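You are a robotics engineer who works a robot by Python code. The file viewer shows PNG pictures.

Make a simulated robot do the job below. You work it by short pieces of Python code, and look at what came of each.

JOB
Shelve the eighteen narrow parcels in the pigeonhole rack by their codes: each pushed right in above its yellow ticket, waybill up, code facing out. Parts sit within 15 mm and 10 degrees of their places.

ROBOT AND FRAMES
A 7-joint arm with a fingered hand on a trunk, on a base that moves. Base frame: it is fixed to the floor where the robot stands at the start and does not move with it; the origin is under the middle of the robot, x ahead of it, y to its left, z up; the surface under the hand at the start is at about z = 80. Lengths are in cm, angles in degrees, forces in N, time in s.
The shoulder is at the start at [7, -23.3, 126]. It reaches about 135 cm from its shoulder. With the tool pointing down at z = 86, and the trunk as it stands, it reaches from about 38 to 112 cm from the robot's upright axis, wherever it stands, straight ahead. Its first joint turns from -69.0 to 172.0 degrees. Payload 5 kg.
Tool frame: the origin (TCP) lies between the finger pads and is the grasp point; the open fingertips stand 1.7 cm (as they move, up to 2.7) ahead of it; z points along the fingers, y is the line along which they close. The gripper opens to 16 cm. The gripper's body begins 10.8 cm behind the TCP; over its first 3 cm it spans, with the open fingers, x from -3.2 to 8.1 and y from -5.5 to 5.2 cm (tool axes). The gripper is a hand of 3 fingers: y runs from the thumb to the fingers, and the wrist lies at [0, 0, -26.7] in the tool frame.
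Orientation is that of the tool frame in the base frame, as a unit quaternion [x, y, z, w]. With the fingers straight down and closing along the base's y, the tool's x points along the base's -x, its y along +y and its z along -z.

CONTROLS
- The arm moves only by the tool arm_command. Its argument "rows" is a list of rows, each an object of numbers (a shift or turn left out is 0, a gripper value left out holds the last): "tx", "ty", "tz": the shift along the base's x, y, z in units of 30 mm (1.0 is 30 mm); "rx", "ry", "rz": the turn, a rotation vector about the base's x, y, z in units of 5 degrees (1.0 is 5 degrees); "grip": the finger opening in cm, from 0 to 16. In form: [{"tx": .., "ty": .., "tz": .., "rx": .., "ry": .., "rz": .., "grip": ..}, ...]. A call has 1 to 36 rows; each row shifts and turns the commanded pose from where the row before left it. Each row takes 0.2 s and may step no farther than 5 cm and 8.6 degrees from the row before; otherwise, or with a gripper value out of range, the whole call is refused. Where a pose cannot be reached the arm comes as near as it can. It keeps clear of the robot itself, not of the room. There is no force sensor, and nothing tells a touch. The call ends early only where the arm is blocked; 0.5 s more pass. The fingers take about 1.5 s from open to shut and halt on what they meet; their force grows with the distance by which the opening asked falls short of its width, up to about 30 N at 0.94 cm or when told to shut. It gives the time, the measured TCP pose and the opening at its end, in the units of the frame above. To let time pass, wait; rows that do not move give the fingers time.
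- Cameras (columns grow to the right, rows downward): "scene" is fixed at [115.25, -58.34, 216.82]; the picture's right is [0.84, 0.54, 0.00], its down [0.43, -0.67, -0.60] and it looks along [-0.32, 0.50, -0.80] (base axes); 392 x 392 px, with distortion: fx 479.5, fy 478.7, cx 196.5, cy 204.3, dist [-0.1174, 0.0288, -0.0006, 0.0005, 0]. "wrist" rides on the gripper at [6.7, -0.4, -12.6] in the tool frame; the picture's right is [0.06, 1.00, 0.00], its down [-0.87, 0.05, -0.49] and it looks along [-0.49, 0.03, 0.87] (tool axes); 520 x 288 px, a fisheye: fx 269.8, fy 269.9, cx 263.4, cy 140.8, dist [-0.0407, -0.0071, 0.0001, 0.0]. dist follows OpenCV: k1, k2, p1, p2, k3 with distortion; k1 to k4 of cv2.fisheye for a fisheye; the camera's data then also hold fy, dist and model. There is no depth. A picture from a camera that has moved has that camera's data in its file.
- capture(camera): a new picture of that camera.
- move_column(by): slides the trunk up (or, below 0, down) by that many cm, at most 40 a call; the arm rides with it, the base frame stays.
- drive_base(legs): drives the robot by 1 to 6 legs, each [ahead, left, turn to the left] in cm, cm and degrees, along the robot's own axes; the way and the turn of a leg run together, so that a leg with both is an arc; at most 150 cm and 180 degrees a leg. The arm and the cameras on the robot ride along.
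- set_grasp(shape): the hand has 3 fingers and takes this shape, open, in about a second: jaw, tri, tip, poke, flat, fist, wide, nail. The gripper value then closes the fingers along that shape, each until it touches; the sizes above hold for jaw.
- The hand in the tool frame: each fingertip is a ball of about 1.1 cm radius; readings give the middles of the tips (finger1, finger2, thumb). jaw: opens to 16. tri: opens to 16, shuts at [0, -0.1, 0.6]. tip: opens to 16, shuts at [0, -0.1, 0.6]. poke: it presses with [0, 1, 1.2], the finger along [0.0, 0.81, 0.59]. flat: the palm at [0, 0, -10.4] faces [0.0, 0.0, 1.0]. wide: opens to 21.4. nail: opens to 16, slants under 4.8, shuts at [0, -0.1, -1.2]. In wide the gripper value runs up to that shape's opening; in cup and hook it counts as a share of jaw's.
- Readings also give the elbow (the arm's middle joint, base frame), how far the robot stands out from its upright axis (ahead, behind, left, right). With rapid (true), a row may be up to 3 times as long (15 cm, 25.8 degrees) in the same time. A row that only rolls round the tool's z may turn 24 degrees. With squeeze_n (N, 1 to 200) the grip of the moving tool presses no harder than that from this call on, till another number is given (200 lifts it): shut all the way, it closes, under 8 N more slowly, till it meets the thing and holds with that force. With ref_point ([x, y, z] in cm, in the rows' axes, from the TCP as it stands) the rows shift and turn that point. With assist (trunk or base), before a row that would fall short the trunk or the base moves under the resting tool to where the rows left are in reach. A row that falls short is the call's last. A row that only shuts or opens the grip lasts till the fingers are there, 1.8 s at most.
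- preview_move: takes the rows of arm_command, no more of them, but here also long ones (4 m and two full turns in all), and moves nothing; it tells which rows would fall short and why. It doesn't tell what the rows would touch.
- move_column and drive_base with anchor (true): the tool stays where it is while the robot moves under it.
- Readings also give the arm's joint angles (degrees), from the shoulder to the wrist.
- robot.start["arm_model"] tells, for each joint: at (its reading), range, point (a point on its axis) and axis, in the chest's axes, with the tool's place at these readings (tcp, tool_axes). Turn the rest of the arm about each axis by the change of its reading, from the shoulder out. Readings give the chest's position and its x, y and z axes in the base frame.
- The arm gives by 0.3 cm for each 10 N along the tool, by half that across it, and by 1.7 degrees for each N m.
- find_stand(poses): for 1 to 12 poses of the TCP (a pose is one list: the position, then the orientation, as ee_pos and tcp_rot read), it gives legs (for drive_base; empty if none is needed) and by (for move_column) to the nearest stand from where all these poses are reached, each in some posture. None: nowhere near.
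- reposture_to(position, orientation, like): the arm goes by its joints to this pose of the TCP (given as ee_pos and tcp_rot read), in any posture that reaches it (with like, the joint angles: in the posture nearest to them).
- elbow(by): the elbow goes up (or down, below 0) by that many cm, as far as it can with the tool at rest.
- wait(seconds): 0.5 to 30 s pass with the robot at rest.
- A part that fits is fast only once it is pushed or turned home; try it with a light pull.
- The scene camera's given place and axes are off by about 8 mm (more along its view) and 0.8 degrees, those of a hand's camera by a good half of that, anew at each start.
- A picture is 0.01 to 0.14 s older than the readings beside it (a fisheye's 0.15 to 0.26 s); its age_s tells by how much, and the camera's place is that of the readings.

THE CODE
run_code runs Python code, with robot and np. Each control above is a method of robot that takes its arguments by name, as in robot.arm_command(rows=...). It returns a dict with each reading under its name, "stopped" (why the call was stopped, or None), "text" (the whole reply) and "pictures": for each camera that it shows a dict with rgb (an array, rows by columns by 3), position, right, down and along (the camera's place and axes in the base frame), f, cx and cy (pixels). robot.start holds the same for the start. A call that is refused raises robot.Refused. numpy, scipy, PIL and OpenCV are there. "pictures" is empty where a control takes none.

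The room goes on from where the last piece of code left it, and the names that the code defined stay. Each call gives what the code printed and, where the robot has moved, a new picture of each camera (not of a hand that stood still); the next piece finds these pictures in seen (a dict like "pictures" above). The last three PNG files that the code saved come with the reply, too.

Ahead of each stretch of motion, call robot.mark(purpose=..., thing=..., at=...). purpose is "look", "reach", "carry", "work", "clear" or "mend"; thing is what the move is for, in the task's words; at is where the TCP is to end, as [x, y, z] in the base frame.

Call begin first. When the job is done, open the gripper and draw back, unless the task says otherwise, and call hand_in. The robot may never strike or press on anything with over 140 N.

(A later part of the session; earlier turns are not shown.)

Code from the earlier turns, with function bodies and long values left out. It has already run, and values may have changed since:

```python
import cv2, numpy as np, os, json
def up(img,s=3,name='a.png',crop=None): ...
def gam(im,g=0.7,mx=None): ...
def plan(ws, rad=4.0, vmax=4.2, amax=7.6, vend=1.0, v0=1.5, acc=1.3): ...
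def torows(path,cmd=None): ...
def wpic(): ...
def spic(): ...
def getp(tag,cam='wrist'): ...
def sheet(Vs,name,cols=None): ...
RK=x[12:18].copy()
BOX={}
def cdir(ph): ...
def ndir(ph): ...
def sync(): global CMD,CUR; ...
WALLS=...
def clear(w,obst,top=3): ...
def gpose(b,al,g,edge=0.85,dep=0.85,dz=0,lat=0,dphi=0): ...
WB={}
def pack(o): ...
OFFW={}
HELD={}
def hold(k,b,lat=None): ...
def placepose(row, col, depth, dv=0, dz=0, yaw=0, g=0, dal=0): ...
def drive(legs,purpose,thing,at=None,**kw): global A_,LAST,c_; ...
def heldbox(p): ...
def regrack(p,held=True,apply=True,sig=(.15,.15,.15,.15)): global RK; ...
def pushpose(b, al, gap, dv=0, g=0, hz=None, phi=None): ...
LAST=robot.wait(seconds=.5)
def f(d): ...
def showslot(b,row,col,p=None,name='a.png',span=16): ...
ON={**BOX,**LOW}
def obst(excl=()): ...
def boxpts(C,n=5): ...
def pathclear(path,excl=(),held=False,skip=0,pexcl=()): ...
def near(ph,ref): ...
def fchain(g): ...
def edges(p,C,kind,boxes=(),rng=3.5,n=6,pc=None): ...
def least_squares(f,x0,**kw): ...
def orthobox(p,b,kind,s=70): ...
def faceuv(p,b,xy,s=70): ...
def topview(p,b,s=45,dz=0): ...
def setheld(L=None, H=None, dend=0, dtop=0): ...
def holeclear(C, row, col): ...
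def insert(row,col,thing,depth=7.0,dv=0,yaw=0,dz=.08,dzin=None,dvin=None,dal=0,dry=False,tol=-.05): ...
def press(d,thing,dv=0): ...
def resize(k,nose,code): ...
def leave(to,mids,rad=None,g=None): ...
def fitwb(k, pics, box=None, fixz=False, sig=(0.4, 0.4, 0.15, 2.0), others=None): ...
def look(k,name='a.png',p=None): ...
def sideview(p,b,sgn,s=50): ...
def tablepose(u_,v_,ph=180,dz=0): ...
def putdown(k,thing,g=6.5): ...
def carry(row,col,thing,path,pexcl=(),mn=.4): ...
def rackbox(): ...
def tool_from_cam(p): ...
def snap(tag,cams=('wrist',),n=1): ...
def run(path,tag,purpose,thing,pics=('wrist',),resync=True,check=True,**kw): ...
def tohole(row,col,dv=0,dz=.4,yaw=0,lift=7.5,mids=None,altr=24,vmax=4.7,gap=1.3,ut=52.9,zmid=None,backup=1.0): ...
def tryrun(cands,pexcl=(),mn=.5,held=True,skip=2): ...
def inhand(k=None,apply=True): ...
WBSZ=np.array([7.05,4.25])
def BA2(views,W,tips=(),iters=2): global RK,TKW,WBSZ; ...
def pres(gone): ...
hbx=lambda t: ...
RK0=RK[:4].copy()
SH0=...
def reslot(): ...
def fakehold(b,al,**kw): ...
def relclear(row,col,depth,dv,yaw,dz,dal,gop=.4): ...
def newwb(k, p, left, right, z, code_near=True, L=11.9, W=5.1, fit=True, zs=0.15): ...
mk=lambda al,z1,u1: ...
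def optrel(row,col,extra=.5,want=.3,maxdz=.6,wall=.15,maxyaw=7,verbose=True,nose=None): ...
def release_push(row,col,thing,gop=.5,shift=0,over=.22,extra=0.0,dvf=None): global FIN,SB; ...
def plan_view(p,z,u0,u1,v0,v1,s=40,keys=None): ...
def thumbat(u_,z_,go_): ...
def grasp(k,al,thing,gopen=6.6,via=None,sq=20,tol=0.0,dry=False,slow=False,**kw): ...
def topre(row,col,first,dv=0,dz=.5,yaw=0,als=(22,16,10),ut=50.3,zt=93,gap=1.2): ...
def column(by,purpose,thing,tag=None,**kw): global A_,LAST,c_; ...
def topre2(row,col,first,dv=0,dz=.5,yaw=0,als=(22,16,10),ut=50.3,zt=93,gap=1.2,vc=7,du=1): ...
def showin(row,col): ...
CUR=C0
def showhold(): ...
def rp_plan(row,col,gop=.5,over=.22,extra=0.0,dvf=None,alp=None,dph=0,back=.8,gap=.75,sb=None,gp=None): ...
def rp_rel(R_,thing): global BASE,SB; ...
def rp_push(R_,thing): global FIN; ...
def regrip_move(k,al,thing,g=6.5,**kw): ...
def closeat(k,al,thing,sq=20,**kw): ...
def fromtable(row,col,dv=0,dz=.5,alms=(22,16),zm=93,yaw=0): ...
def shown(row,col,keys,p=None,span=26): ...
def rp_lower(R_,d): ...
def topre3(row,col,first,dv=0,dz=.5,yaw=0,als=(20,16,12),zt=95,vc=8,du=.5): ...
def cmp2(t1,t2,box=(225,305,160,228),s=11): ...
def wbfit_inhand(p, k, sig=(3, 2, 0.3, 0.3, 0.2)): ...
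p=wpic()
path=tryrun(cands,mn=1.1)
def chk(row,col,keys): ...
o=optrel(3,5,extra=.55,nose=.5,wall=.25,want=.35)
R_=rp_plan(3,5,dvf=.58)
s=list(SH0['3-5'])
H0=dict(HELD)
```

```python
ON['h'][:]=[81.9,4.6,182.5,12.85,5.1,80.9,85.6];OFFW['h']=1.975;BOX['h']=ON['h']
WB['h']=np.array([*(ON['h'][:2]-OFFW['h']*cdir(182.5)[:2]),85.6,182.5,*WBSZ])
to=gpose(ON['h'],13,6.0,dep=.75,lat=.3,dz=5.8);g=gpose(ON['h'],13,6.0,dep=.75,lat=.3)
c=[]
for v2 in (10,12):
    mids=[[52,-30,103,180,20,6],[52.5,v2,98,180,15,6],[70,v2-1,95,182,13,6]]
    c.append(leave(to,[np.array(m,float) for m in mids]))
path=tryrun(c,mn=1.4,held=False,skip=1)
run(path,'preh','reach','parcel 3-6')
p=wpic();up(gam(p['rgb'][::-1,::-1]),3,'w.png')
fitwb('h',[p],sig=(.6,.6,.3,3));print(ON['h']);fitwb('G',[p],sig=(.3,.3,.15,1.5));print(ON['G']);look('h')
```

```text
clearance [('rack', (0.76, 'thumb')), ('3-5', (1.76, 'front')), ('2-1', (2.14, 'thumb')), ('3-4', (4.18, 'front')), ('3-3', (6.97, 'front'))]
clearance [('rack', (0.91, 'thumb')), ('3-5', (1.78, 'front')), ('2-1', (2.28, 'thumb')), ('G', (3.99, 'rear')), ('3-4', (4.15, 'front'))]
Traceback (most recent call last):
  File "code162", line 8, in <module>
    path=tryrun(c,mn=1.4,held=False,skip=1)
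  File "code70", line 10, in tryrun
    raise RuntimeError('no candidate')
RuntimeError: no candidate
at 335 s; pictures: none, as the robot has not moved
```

```python
c=[]
for v2,v3 in ((12,10),(13,12),(14,14)):
    mids=[[52,-30,103,180,20,6],[52.5,v2,98,180,15,6],[73,v3,95.5,182,13,6]]
    c.append(leave(to,[np.array(m,float) for m in mids],rad=[1.5,9,8,4]))
path=tryrun(c,mn=1.4,held=False,skip=1)
run(path,'preh','reach','parcel 3-6')
p=wpic();up(gam(p['rgb'][::-1,::-1]),3,'w.png')
fitwb('h',[p],sig=(.6,.6,.3,3));print(ON['h']);fitwb('G',[p],sig=(.3,.3,.15,1.5));print(ON['G']);look('h')
```

```text
clearance [('rack', (1.06, 'thumb')), ('3-5', (1.75, 'front')), ('2-1', (2.36, 'thumb')), ('3-4', (4.18, 'front')), ('3-3', (6.95, 'front'))]
clearance [('rack', (1.12, 'thumb')), ('3-5', (1.77, 'front')), ('2-1', (2.36, 'thumb')), ('G', (3.57, 'rear')), ('3-4', (4.17, 'front'))]
clearance [('rack', (1.13, 'thumb')), ('3-5', (1.76, 'front')), ('2-1', (2.36, 'thumb')), ('G', (3.42, 'rear')), ('3-4', (4.18, 'front'))]
Traceback (most recent call last):
  File "code163", line 5, in <module>
    path=tryrun(c,mn=1.4,held=False,skip=1)
  File "code70", line 10, in tryrun
    raise RuntimeError('no candidate')
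RuntimeError: no candidate
at 335 s; pictures: none, as the robot has not moved
```

```python
to=gpose(ON['h'],12,6.0,dep=.75,lat=.1,dz=5.8)
mids=[[52,-30,103,180,20,6],[52.5,12.5,98,180,15,6],[73,11,95.5,182,12,6]]
path=tryrun([leave(to,[np.array(m,float) for m in mids],rad=[1.5,9,8,4])],mn=1.1,held=False,skip=1)
run(path,'preh','reach','parcel 3-6')
p=wpic();up(gam(p['rgb'][::-1,::-1]),3,'w.png')
fitwb('h',[p],sig=(.6,.6,.3,3));print(ON['h']);fitwb('G',[p],sig=(.3,.3,.15,1.5));print(ON['G']);look('h')
```

```text
clearance [('rack', (1.29, 'thumb')), ('3-5', (1.76, 'front')), ('2-1', (2.56, 'thumb')), ('3-4', (4.18, 'front')), ('G', (4.26, 'rear'))]
21 every row is in reach
fingertips at the last pose, as now bent (base frame): [[73.0, 23.5, 90.1], [75.9, 24.1, 90.7], [76.3, 16.5, 90.5]]
preh t 340.8 meas [ 77.85   4.42  90.99 182.39  11.89   5.98] err [ 0.17  0.11  0.06 -0.11 -0.11 -0.02] q [  77.   64. -107.  102.  -57.  -22.   61.] stopped None
   settled err [ 0.27  0.24  0.05 -0.22 -0.01]
waybill h shift [-0.08  0.16 -0.04 -0.01] sd [0.06 0.02 0.08 0.44] n 35 med 0.17
[ 81.82   4.76 182.49  12.85   5.1   80.9   85.56]
waybill G shift [-0.11 -0.04 -0.08 -0.14] sd [0.06 0.1  0.14 0.83] n 16 med 0.26
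[80.92 12.45 -1.86 11.65  5.25 80.7  86.19]
at 341 s; pictures: scene, wrist, w.png, a.png
```

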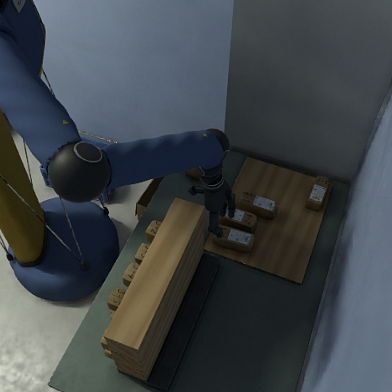

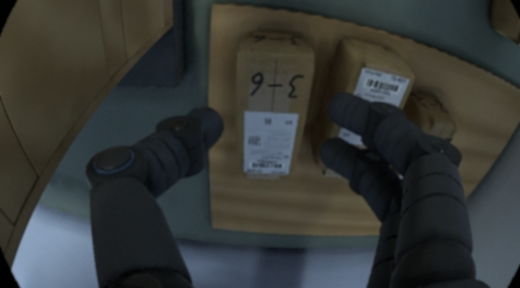

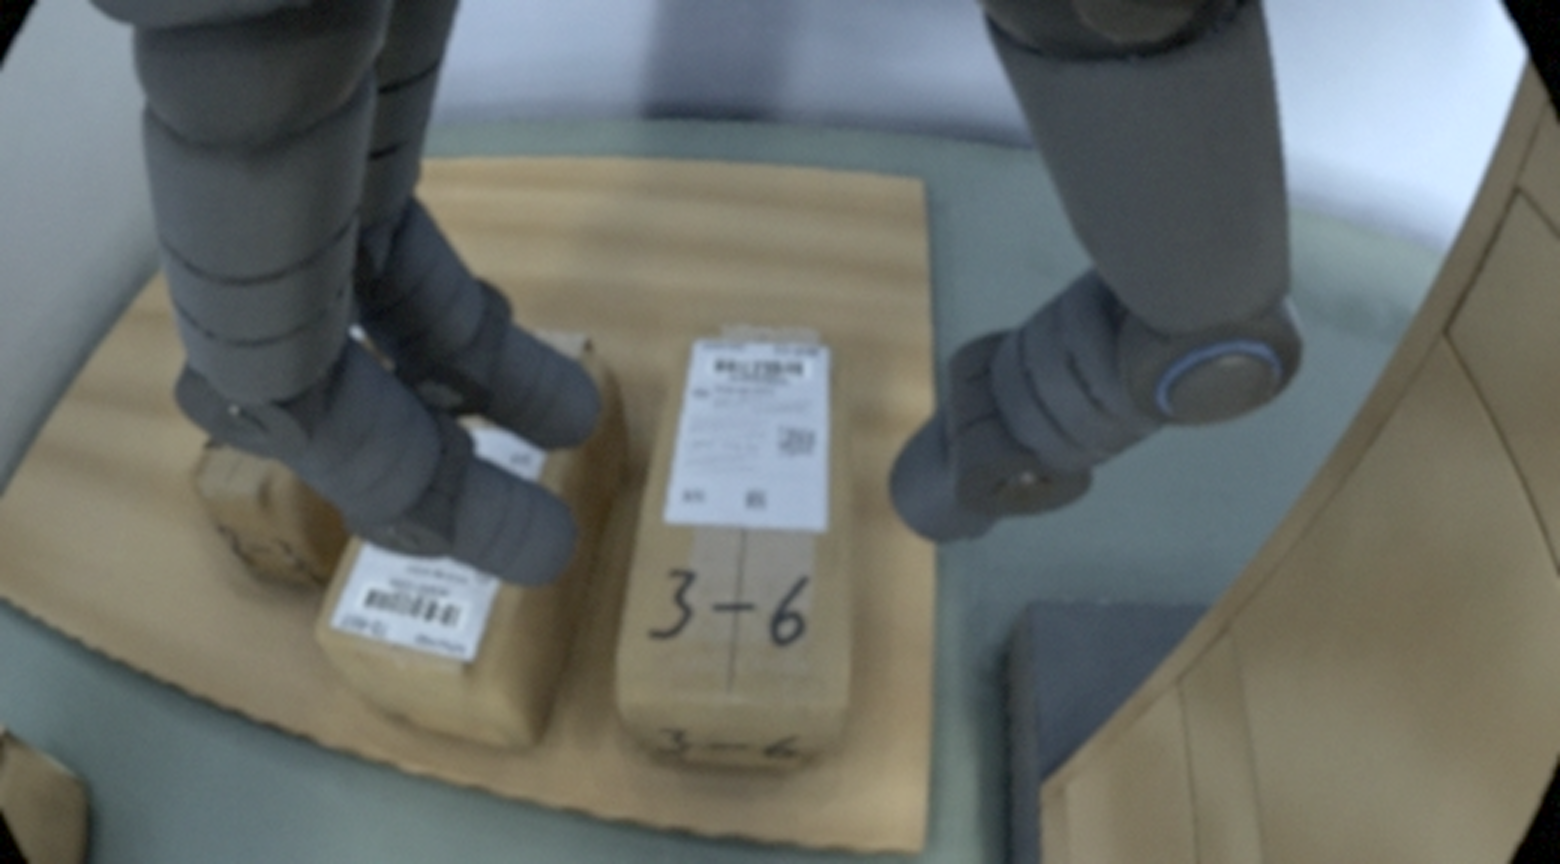

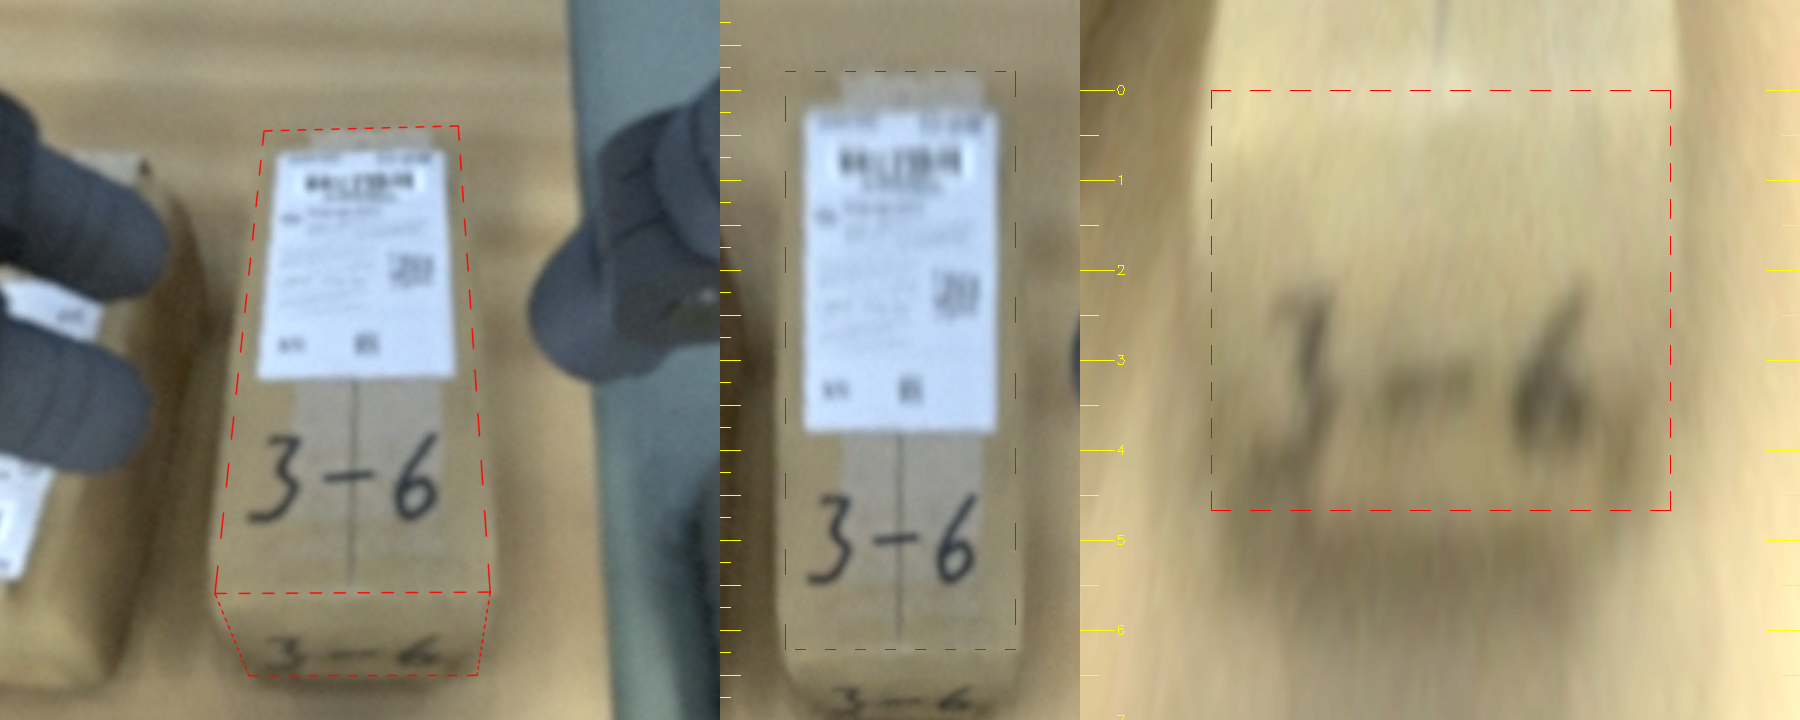

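```python
ON['h'][4]=5.45;b=ON['h'];ob=obst()
for al in (9,):
  for dep in (-.9,-.6,-.3,0,.3,.55,.8):
    out=[]
    for lat in (0,.15,.3,.5,.7,.9,1.1):
        w=gpose(b,al,6.1,dep=dep,lat=lat,edge=1.0);c=clear(w,ob,30);d={k:min(x[0] for x in c if x[1]==k) if any(x[1]==k for x in c) else 9 for k in ('G','h','rack')}
        out.append(f"{lat}:G{d['G']:.2f} h{d['h']:.2f} r{d['rack']:.1f}")
    print(al,dep,' | '.join(out))
H0=dict(HELD);fakehold(b,9,dep=.8,edge=1.0);optrel(3,6,extra=.55,wall=.2,want=.35);HELD.clear();HELD.update(H0)
```

```text
9 -0.9 0:G0.02 h0.39 r1.8 | 0.15:G0.15 h0.25 r1.7 | 0.3:G0.28 h0.11 r1.7 | 0.5:G0.46 h-0.07 r1.6 | 0.7:G0.64 h-0.25 r1.6 | 0.9:G0.83 h-0.41 r1.5 | 1.1:G1.01 h-0.54 r1.4
9 -0.6 0:G-0.11 h0.33 r1.8 | 0.15:G0.03 h0.18 r1.7 | 0.3:G0.16 h0.04 r1.7 | 0.5:G0.34 h-0.16 r1.6 | 0.7:G0.52 h-0.36 r1.6 | 0.9:G0.70 h-0.55 r1.5 | 1.1:G0.89 h-0.74 r1.4
9 -0.3 0:G-0.24 h0.32 r1.8 | 0.15:G-0.10 h0.17 r1.7 | 0.3:G0.04 h0.03 r1.7 | 0.5:G0.22 h-0.18 r1.6 | 0.7:G0.39 h-0.38 r1.6 | 0.9:G0.57 h-0.58 r1.5 | 1.1:G0.76 h-0.77 r1.4
9 0 0:G-0.36 h0.32 r1.8 | 0.15:G-0.23 h0.17 r1.7 | 0.3:G-0.09 h0.03 r1.7 | 0.5:G0.09 h-0.18 r1.6 | 0.7:G0.28 h-0.38 r1.6 | 0.9:G0.45 h-0.58 r1.5 | 1.1:G0.63 h-0.77 r1.4
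9 0.3 0:G-0.48 h0.32 r1.8 | 0.15:G-0.34 h0.17 r1.7 | 0.3:G-0.22 h0.02 r1.7 | 0.5:G-0.04 h-0.18 r1.6 | 0.7:G0.15 h-0.38 r1.6 | 0.9:G0.34 h-0.58 r1.5 | 1.1:G0.51 h-0.78 r1.4
9 0.55 0:G-0.59 h0.32 r1.8 | 0.15:G-0.45 h0.17 r1.7 | 0.3:G-0.31 h0.02 r1.7 | 0.5:G-0.13 h-0.18 r1.6 | 0.7:G0.04 h-0.38 r1.6 | 0.9:G0.22 h-0.58 r1.5 | 1.1:G0.41 h-0.78 r1.4
9 0.8 0:G-0.69 h0.32 r1.8 | 0.15:G-0.56 h0.17 r1.7 | 0.3:G-0.42 h0.02 r1.7 | 0.5:G-0.24 h-0.18 r1.6 | 0.7:G-0.05 h-0.38 r1.6 | 0.9:G0.12 h-0.58 r1.5 | 1.1:G0.30 h-0.78 r1.4
3-6 depth 6.97 dv,yaw,dz,dal [-0.43  1.51  0.1  -0.21] nose -0.21 clear {'3-5': 0.34, 'rack': 0.91} gaps [0.87 0.2  0.07 1.26]
at 341 s; pictures: none, as the robot has not moved
```

```python
ws=[gpose(b,9,6.1,dep=d,lat=l,edge=1.0) for d,l in ((-3.6,.2),(-2.2,.2),(-1.2,.2),(-.6,.22),(-.2,.38),(.15,.56),(.5,.73),(.8,.9),(.8,.9))]
ws[0][4]=10.5
sh=ws[-1].copy();sh[5]=0
r=run(np.array(ws+[sh]),'hh','reach','parcel 3-6',squeeze_n=20);print(r['fingertips'],r['opening'])
WB['h'][:2]+=ndir(b[2])[:2]*.5
fitwb('h',[wpic()],sig=(.5,.5,.1,3));print(ON['h']);G0=ON['G'].copy();fitwb('G',[wpic()],sig=(.3,.3,.1,1.5));print(ON['G'],G0)
hold('h',ON['h']);ON.pop('h');CUR[5]=0;HELD['W']=5.45;showhold()
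```

```text
hh t 343.5 meas [ 77.75   3.69  85.2  182.3    8.95   5.3 ] err [-0.08  0.    0.08 -0.2  -0.05  5.3 ] q [  72.   62. -108.   96.  -52.  -19.   57.] stopped None
   settled err [-0.08 -0.1   0.04 -0.16  0.12]
[[1.53, 3.7, 0.58], [-1.55, 3.92, 0.6], [0.02, -3.61, 0.5]] 5.3
waybill h shift [ 0.03 -0.   -0.04  2.63] sd [0.05 0.01 0.05 0.38] n 32 med 0.12
[ 81.88   4.17 185.13  12.85   5.45  80.9   85.53]
no edges
[80.92 12.45 -1.86 11.65  5.25 80.7  86.19] [80.92 12.45 -1.86 11.65  5.25 80.7  86.19]
{'k': 'h', 'al': np.float64(9.117099228401365), 'ax': np.float64(4.151491455307396), 'lat': 0.0, 'dz': np.float64(-4.262324447839163), 'L': np.float64(12.85), 'W': 5.35, 'H': np.float64(4.625596190179607), 'pitch': 0.0, 'dphi': 0.0} lat before -0.4167630251673409
at 343 s; pictures: scene, wrist, a.png
```

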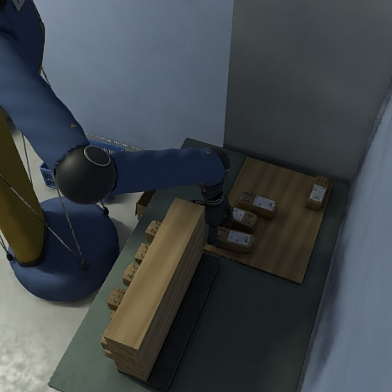

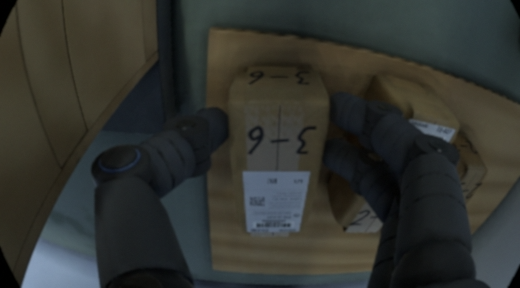

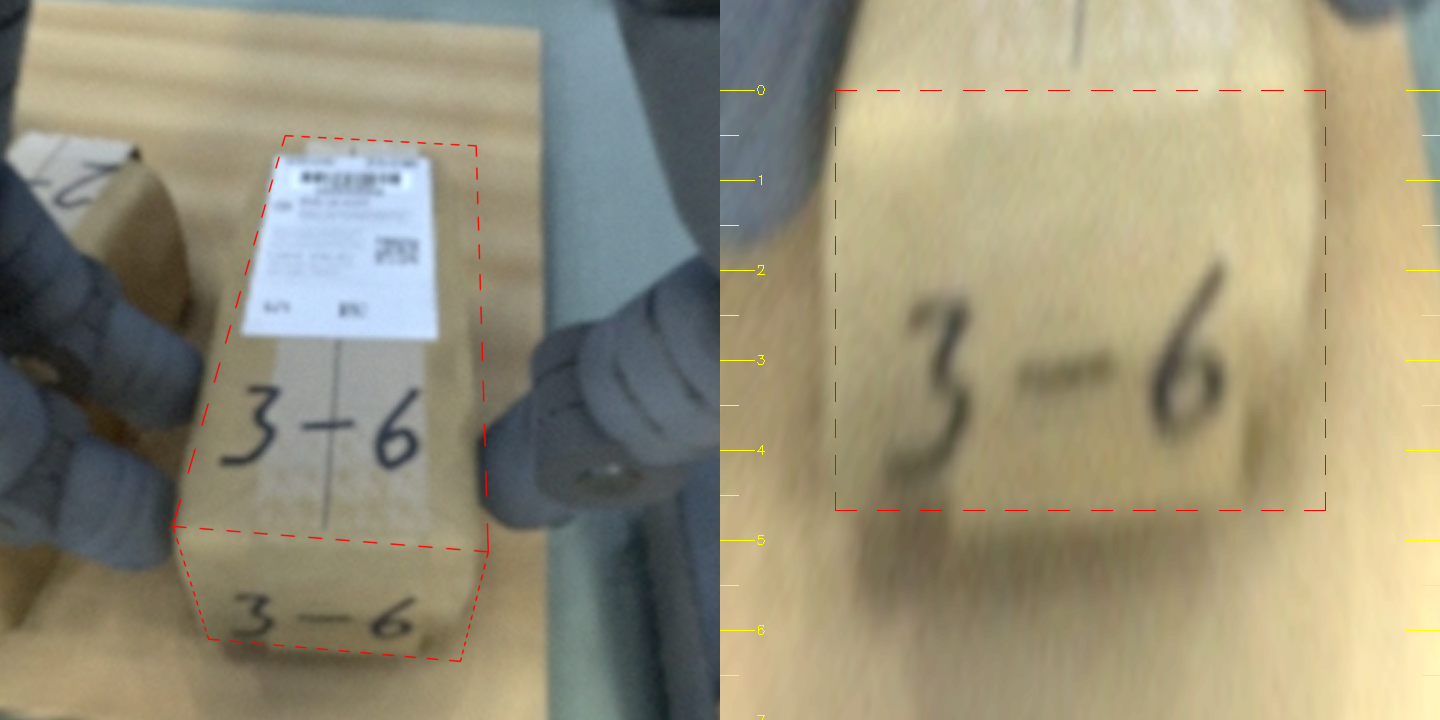

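```python
HELD.update(dphi=2.8,lat=-.42)
g=CUR.copy();pre=placepose(3,6,-1.2,-.15,.5,0);pre[3]=near(pre[3],180);u1=49.3
cands=[]
for alm,zm in ((9,100),(7,99)):
    ws=[CUR,[g[0]+.3,g[1]+.2,g[2]+8,g[3],9,0],[72,12,96,181,9,0],[u1+2,12,zm,179,alm,0],[u1,-6,zm+1.5,178,alm,0],[u1,pre[1]+.3,pre[2]+.1,pre[3],pre[4],0],pre]
    cands.append(plan(ws,rad=[2.5,6,7,7,2],vmax=4.7,amax=8.3,v0=1.2))
path=tryrun(cands,mn=1.0,skip=3);print(len(path),[clear(np.r_[w[:5],5.4],obst(),1) for w in path[:3]])
```

```text
clearance [('G', (0.44, 'parcel')), ('3-5', (1.09, 'parcel')), ('rack', (1.2, 'parcel')), ('2-1', (1.31, 'parcel')), ('3-2', (1.93, 'parcel'))]
clearance [('G', (0.44, 'parcel')), ('3-5', (1.09, 'parcel')), ('rack', (1.2, 'parcel')), ('2-1', (1.42, 'parcel')), ('3-2', (1.9, 'parcel'))]
Traceback (most recent call last):
  File "code167", line 7, in <module>
    path=tryrun(cands,mn=1.0,skip=3);print(len(path),[clear(np.r_[w[:5],5.4],obst(),1) for w in path[:3]])
  File "code70", line 10, in tryrun
    raise RuntimeError('no candidate')
RuntimeError: no candidate
at 343 s; pictures: none, as the robot has not moved
```

```python
u1=49.0;cands=[]
for alm,zm in ((9,100),(7,99)):
    ws=[CUR,[g[0]+.3,g[1]+.1,g[2]+9.5,g[3],9,0],[72,12,98,181,9,0],[u1+2,12,zm,179,alm,0],[u1,-6,zm+1.5,178,alm,0],[u1,pre[1]+.3,pre[2]+.1,pre[3],pre[4],0],pre]
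    cands.append(plan(ws,rad=[2.5,6,7,7,2],vmax=4.7,amax=8.3,v0=1.2))
path=tryrun(cands,mn=1.0,skip=2)
carry(3,6,'parcel 3-6',path);H1=dict(HELD);inhand();rackbox();reslot();chk(3,6,('3-5',));print(HELD)
```

```text
clearance [('rack', (1.2, 'parcel')), ('3-5', (1.29, 'parcel')), ('2-1', (1.64, 'parcel')), ('G', (2.1, 'rear')), ('3-2', (2.22, 'parcel'))]
24 every row is in reach
fingertips at the last pose, as now bent (base frame): [[59.7, -29.4, 104.8], [62.6, -28.7, 105.3], [62.4, -36.4, 105.2]]
24 rows
clearance [('rack', (1.2, 'parcel')), ('3-5', (1.29, 'parcel')), ('2-1', (1.64, 'parcel')), ('G', (2.1, 'rear')), ('3-2', (2.22, 'parcel'))]
pih t 349.3 meas [ 53.62 -44.66 105.67 177.58   9.15   5.2 ] err [-0.14  0.07 -0.06  0.05  0.03  5.2 ] q [  82.  122. -104.  117.  -61.  -10.   23.] stopped None
   settled err [ 0.03 -0.03  0.01 -0.04 -0.04]
[[1.53, 3.7, 0.58], [-1.55, 3.92, 0.6], [0.02, -3.61, 0.5]]
too few tickets 1
at grip: waybill along/lat/z/yaw [ 0.01 -0.   -0.01  0.02] size [6.93 4.2 ] edges [8 8 4 8]
since grip: nose-down, yaw, dx,dy,dz [ 1.6  -0.24  0.03  0.03  0.02] edges [8 8 8 8]
in hand: yaw 2.58 lat at TCP 0.25 waybill centre [6.15 0.52 0.2 ] model top 0.36 model centre 6.13
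{'k': 'h', 'al': np.float64(9.117099228401365), 'ax': np.float64(4.172503860447928), 'lat': np.float64(-0.43287725661476273), 'dz': np.float64(-4.2497468985813684), 'L': np.float64(12.85), 'W': 5.45, 'H': np.float64(4.625596190179607), 'pitch': np.float64(1.5960697872263236), 'dphi': np.float64(2.5757783095068545)}
at 349 s; pictures: scene, wrist, a.png, b.png
```

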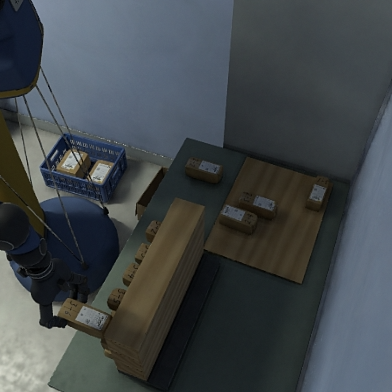

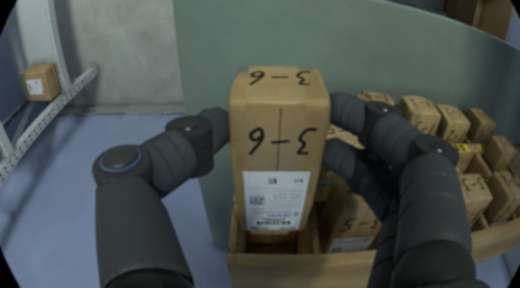

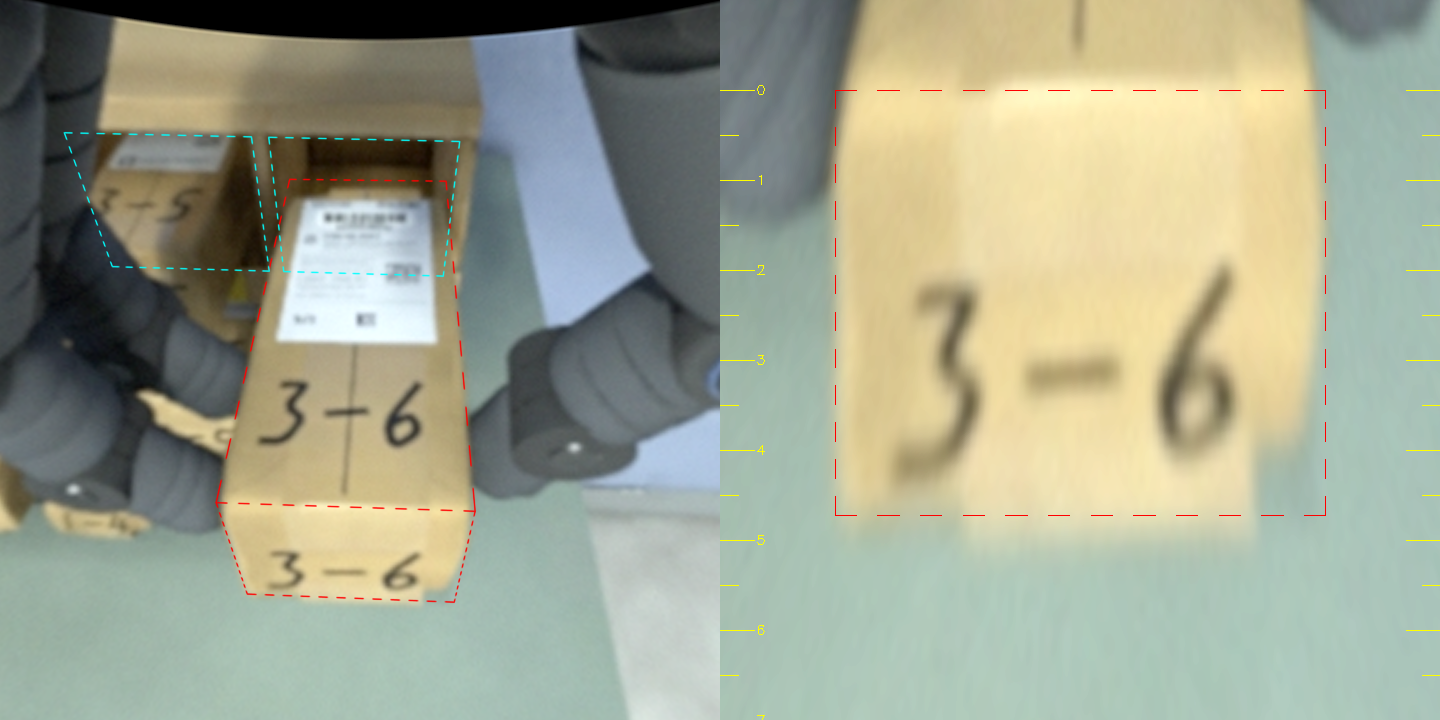

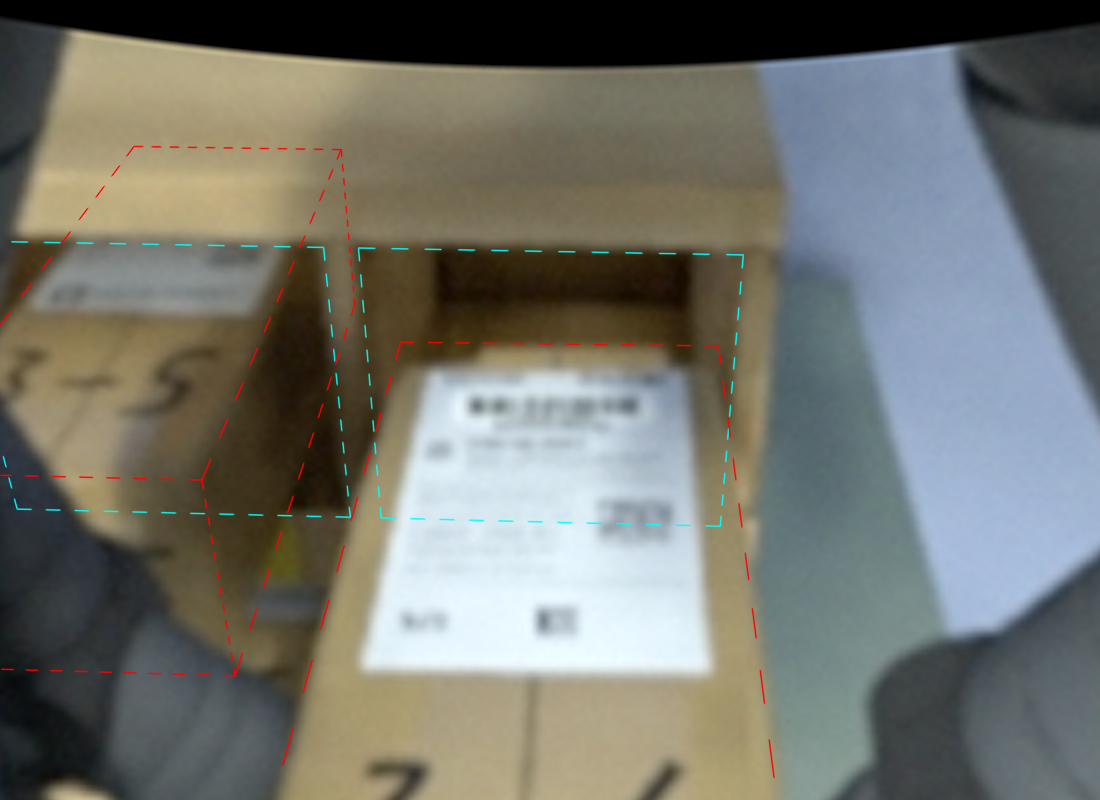

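```python
RK[2]+=.08;RK[1]-=.03;setheld(H=4.75);rackbox();reslot()
o=optrel(3,6,extra=.55,wall=.28,want=.5);o['dz']=max(o['dz'],.15);o['dal']=max(o['dal'],-1)
insert(3,6,'parcel 3-6',**o);showin(3,6)
for alp in (None,18):
    R_=rp_plan(3,6,dvf=0,alp=alp,gop=.7)
```

```text
3-6 depth 6.97 dv,yaw,dz,dal [-0.35  1.35  0.06  0.  ] nose -0.15 clear {'3-5': 0.5, 'rack': 0.86} gaps [0.81 0.28 0.06 1.21]
hole gaps L,R,floor,ceil [0.81 0.28 0.15 0.72]
clearance [('3-5', (0.68, 'rear')), ('rack', (0.87, 'front')), ('2-6', (3.42, 'parcel')), ('2-5', (3.82, 'parcel'))]
open [(0.51, '3-5', 'rear'), (0.62, '3-5', 'front'), (0.86, 'rack', 'front'), (2.57, 'rack', 'thumb')]
inh t 351.9 meas [ 61.87 -44.9  105.73 179.41  10.41   5.19] err [-0.06  0.13  0.16  0.31 -0.3   5.19] q [  81.  116. -102.  109.  -60.   -7.   21.] stopped None
   settled err [ 0.13  0.04  0.01  0.4  -0.18]
depth 7.1 yaw 1.7 final dv 0 back (-0.04, 'own', 'front') push (3.07, '3-5', 'front') 8 5
depth 7.1 yaw 1.7 final dv 0 back (-0.04, 'own', 'front') push (3.21, '3-5', 'front') 8 5
at 352 s; pictures: scene, wrist, a.png
```

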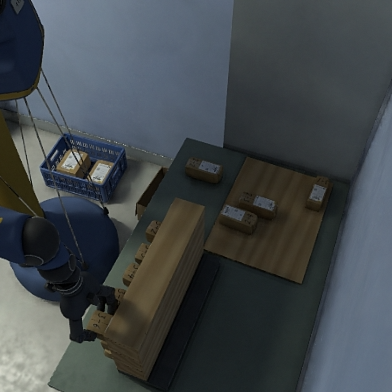

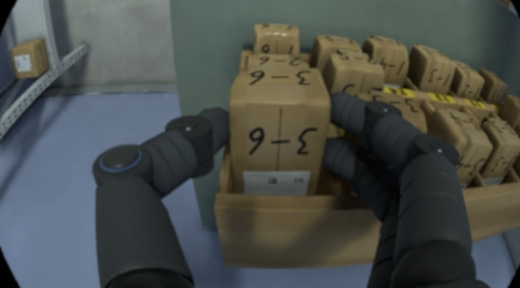

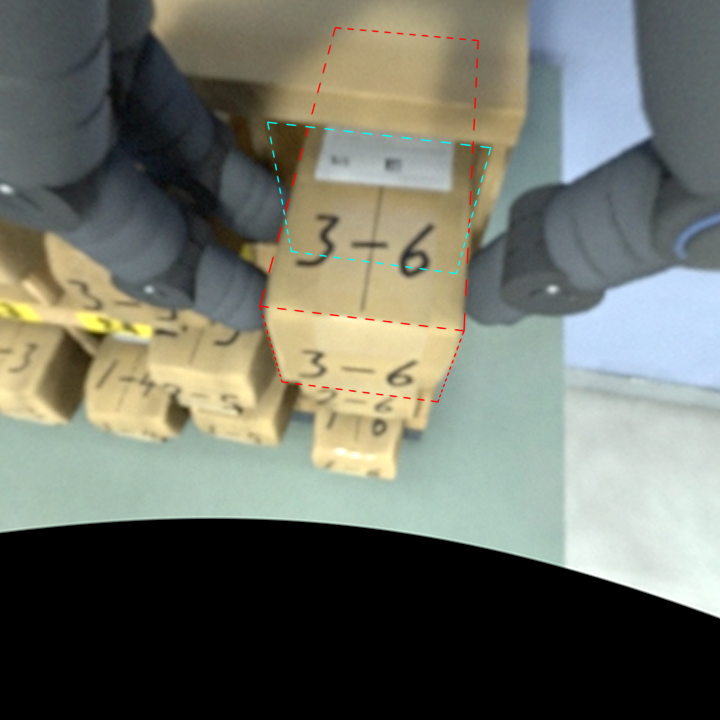

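```python
R_=rp_plan(3,6,dvf=-.1,alp=18,gop=1.0);rp_rel(R_,'parcel 3-6');rp_push(R_,'parcel 3-6')
```

```text
depth 7.1 yaw 1.7 final dv -0.1 back (0.11, 'own', 'front') push (3.35, '3-5', 'front') 8 5
relh t 355.6 meas [ 56.3  -49.28 103.53 180.53  17.6    6.38] err [-0.07 -0.14 -0.    0.2  -0.4  -0.07] q [  82.  125. -108.  112.  -48.   -9.   12.] stopped None
   settled err [-0.11 -0.1  -0.13  0.13 -0.27]
puh t 356.9 meas [ 58.46 -48.52 103.56 180.63  17.47   6.38] err [-0.17  0.15  0.03  0.3  -0.53 -0.07] q [  82.  123. -107.  111.  -49.   -9.   13.] stopped None
   settled err [-0.06  0.07  0.02  0.24 -0.31]
give [ 0.05  0.17  0.15  0.11 -0.05] [[1.45, 4.16, 0.64], [-1.46, 4.34, 0.57], [0.1, -4.42, 0.45]]
at 357 s; pictures: scene, wrist, a.png
```

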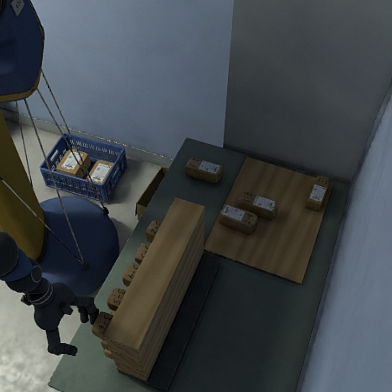

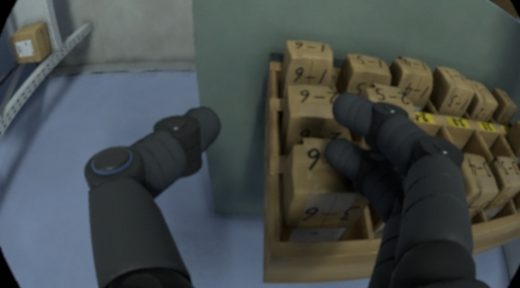

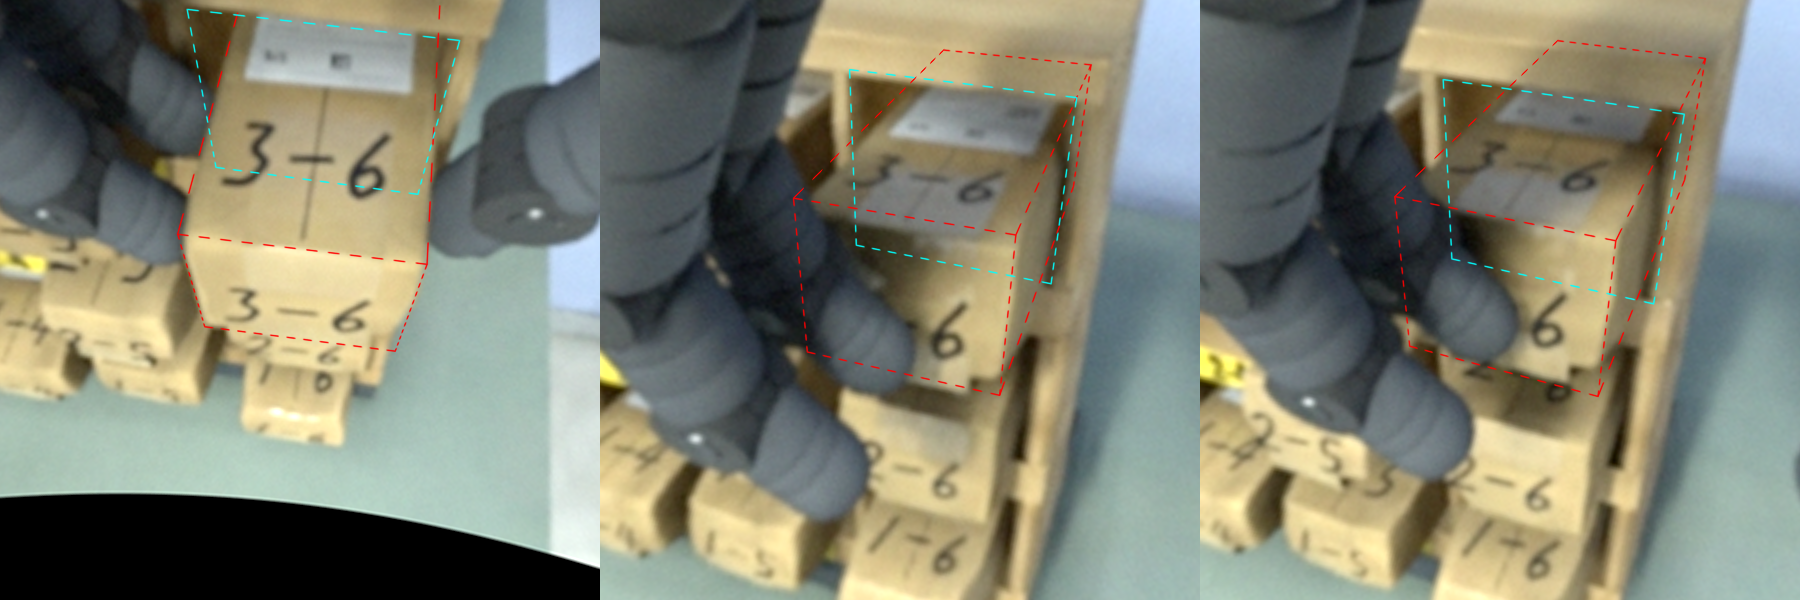

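```python
e=press(.25,'parcel 3-6');print(e,BASE,LAST['fingertips'])
```

```text
puh t 357.3 meas [ 58.5  -48.52 103.55 180.87  17.49   6.38] err [-0.38  0.15  0.02  0.54 -0.51 -0.07] q [  82.  123. -107.  111.  -49.   -9.   13.] stopped None
   settled err [-0.38  0.08 -0.04  0.42 -0.41]
short by 0.38 yaw give 0.42
[-0.38  0.08 -0.04  0.42 -0.41 -6.45] [-0.11 -0.1  -0.13  0.13 -0.27] [[1.46, 4.27, 0.58], [-1.46, 4.34, 0.57], [0.1, -4.42, 0.45]]
at 357 s; pictures: scene, wrist
```

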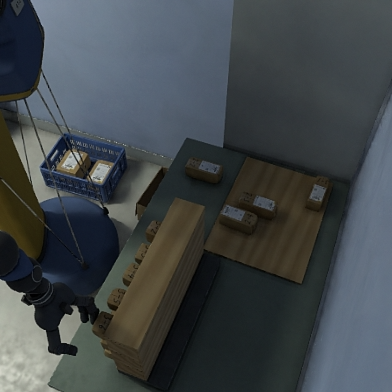

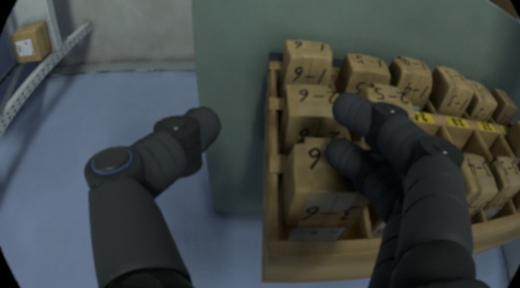

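```python
RK[:4]=RK0;rackbox();reslot();sync()
ON['G'][2]=358.2;WB['G'][3]=358.2;ON['G'][5]=80.85;ON['G'][6]=86.25;WB['G'][2]=86.25
Gb=ON['G'].copy();Gb[3]=11.85
H0=dict(HELD)
for al in (22,26,30):
    print(al,clear(gpose(ON['G'],al,6.0,lat=-.2),obst(('G',)),2),clear(gpose(ON['G'],al,6.0,lat=.2),obst(('G',)),2))
    for ex in (-.4,-.8,-1.2):
        fakehold(Gb,al,edge=.75);print(al,ex,end=' ');optrel(2,4,extra=ex,wall=.18,want=.3,maxdz=.3)
for al in (40,44):
    fakehold(Gb,al,edge=.75);print(al,end=' ');optrel(2,4,extra=.5,wall=.18,want=.3,maxdz=.3)
HELD.clear();HELD.update(H0)
sheet([orthobox(getp(t),ON['G'],'face',80) for t in ('preH','hH')],'a.png')
```

```text
22 [(0.29, 'e', 'thumb'), (2.29, 'board', 'rear')] [(-0.07, 'e', 'thumb'), (2.29, 'board', 'rear')]
22 -0.4 2-4 depth 5.52 dv,yaw,dz,dal [0.63 0.07 0.06 0.5 ] nose 0.64 clear {'3-3': -0.34, '2-5': 0.05, '3-5': 0.16} gaps [0.09 1.35 0.06 0.51]
22 -0.8 2-4 depth 5.12 dv,yaw,dz,dal [0.57 0.11 0.13 0.49] nose 0.58 clear {'3-3': 0.04, '2-5': 0.16, '3-5': 0.51} gaps [0.15 1.29 0.14 0.44]
22 -1.2 2-4 depth 4.72 dv,yaw,dz,dal [ 0.3  -1.17  0.05  0.32] nose 0.13 clear {'3-3': 0.3, '2-5': 0.3, '3-5': 0.99} gaps [0.43 0.93 0.05 0.54]
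26 [(0.22, 'e', 'thumb'), (2.1, 'board', 'rear')] [(-0.14, 'e', 'thumb'), (2.1, 'board', 'rear')]
26 -0.4 2-4 depth 5.52 dv,yaw,dz,dal [ 0.62 -0.01  0.05  0.5 ] nose 0.62 clear {'3-3': -0.03, '2-5': 0.04, '3-5': 0.51} gaps [0.1  1.35 0.05 0.52]
26 -0.8 2-4 depth 5.12 dv,yaw,dz,dal [ 0.56 -0.88  0.06  0.49] nose 0.43 clear {'3-3': 0.28, '2-5': 0.27, '3-5': 0.95} gaps [0.17 1.2  0.06 0.52]
26 -1.2 2-4 depth 4.72 dv,yaw,dz,dal [ 0.36 -0.37  0.05  0.07] nose 0.3 clear {'3-3': 0.61, '2-5': 0.3} gaps [0.37 1.05 0.05 0.56]
30 [(0.15, 'e', 'thumb'), (1.92, 'board', 'rear')] [(-0.2, 'e', 'thumb'), (1.92, 'board', 'rear')]
30 -0.4 2-4 depth 5.52 dv,yaw,dz,dal [ 0.58 -1.54  0.06  0.5 ] nose 0.35 clear {'3-3': 0.16, '2-5': 0.2, '3-5': 0.98} gaps [0.15 1.16 0.06 0.51]
30 -0.8 2-4 depth 5.12 dv,yaw,dz,dal [ 0.54 -0.84  0.06  0.03] nose 0.42 clear {'3-3': 0.5, '2-5': 0.3} gaps [0.19 1.19 0.06 0.56]
30 -1.2 2-4 depth 4.72 dv,yaw,dz,dal [ 0.3  -0.03  0.05  0.07] nose 0.29 clear {'3-3': 0.93, '2-5': 0.3} gaps [0.43 1.02 0.05 0.56]
40 2-4 depth 6.42 dv,yaw,dz,dal [ 0.61 -3.56  0.06  0.5 ] nose 0.08 clear {'3-3': 0.06, '2-5': 0.15} gaps [0.12 0.94 0.06 0.51]
44 2-4 depth 6.42 dv,yaw,dz,dal [ 0.55 -4.66  0.06  0.49] nose -0.13 clear {'3-3': 0.31, '2-5': 0.3} gaps [0.18 0.77 0.06 0.5 ]
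at 357 s; pictures: a.png
```

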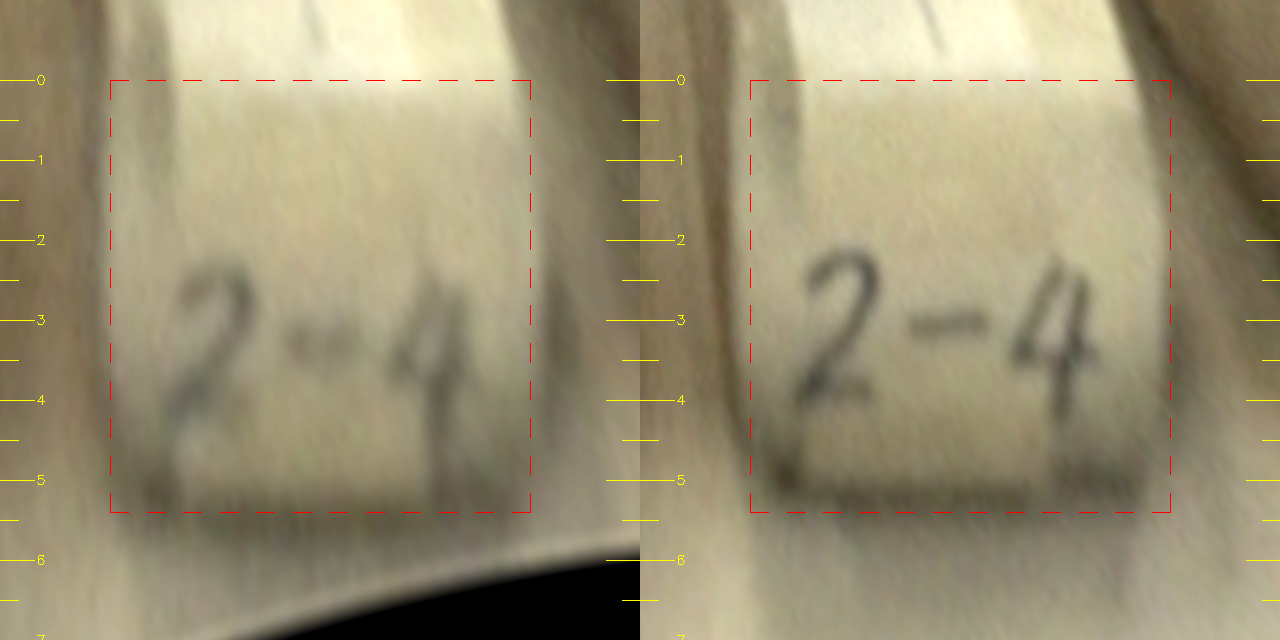

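```python
ON['G'][4]=5.4;ON['G'][5]=81.0;resize('G',.1,.08)
sel=None
for al in (29,27,25):
    to=gpose(ON['G'],al,6.2,edge=.8,lat=-.2,dz=5.5);g=gpose(ON['G'],al,6.2,edge=.8,lat=-.2)
    mids=[[51.5,-34,103,182,17,6.2],[51.5,7,99,218,15,6.2],[72,17,98,288,16,6.2]]
    path=leave(to,[np.array(m,float) for m in mids]);print(al,len(path),pathclear(path[1:]))
    full=np.vstack([path,(to+g)/2,g]);rows,_=torows(full);t=robot.preview_move(rows=rows[:36])['text'];print(len(rows),t[:200])
    if 'every row' in t: sel=al;break
```

```text
clearance [('3-6', (1.67, 'front')), ('G', (2.54, 'rear')), ('e', (3.64, 'thumb')), ('3-5', (3.79, 'front')), ('rack', (4.91, 'cam'))]
29 32 1.67
34 every row is in reach
fingertips at the last pose, as now bent (base frame): [[82.7, 25.3, 83.9], [80.2, 24.7, 85.4], [80.0, 33.5, 84.7]]
at 357 s; pictures: scene, wrist
```

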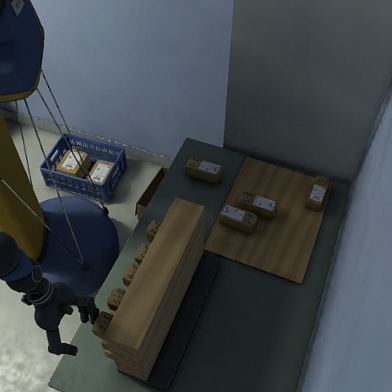

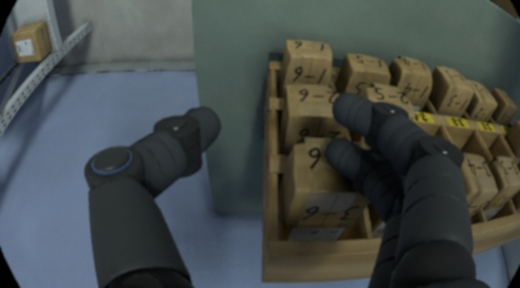

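```python
ok={}
for al in (36,33,31):
    to_=gpose(ON['G'],al,6.2,edge=.8,lat=-.2,dz=5.5);g=gpose(ON['G'],al,6.2,edge=.8,lat=-.2)
    p_=leave(to_,[np.array(m,float) for m in mids]);rows,_=torows(np.vstack([p_,(to_+g)/2,g]));t=robot.preview_move(rows=rows[:36])['text'];ok[al]=('every row' in t,p_);print(al,len(rows),t[:120])
ALG=33 if ok[36][0] else 31 if ok[33][0] else 29
if ALG!=29: path=ok[ALG][1]
print(ALG,pathclear(path[1:]))
run(path,'preG','reach','parcel 2-4')
p=wpic();fitwb('G',[p],sig=(.4,.4,.15,2));print(ON['G']);fitwb('e',[p],sig=(.3,.3,.12,1.5));print(ON['e']);look('G')
sheet([plan_view(p,86.0,72,95,5,28,s=36)],'b.png')
```

```text
36 35 would fall short: row 32, 33, 34, 35 (row 32: joint 3 at its end (1 is at the shoulder); short by 0.6 cm and 2.0 degrees
33 35 would fall short: row 34 (row 34: joint 3 at its end (1 is at the shoulder); short by 1.9 cm and 0.0 degrees; another po
31 34 every row is in reach
fingertips at the last pose, as now bent (base frame): [[82.7, 25.3, 83.8], [80.2, 24.8, 85.4], [8
clearance [('3-6', (1.67, 'front')), ('G', (2.54, 'rear')), ('e', (3.64, 'thumb')), ('3-5', (3.79, 'front')), ('rack', (4.91, 'cam'))]
29 1.67
preG t 364.9 meas [ 85.22  12.2   90.77 357.74  29.54   6.22] err [ 0.22  0.08  0.07 -0.46  0.54  0.02] q [  85.   31. -136.   48.  -70.   50. -134.] stopped None
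   settled err [ 0.01  0.09 -0.04 -0.47  0.47]
waybill G shift [-0.09  0.42 -0.14 -1.7 ] sd [0.09 0.01 0.06 0.46] n 36 med 0.24
[ 80.82  12.81 356.5   11.83   5.4   81.    86.11]
waybill e shift [-0.27 -0.04  0.26 -0.17] sd [0.04 0.03 0.05 0.39] n 32 med 0.15
[ 85.26  20.75 178.82  12.85   5.    80.9   86.13]
at 365 s; pictures: scene, wrist, a.png, b.png
```

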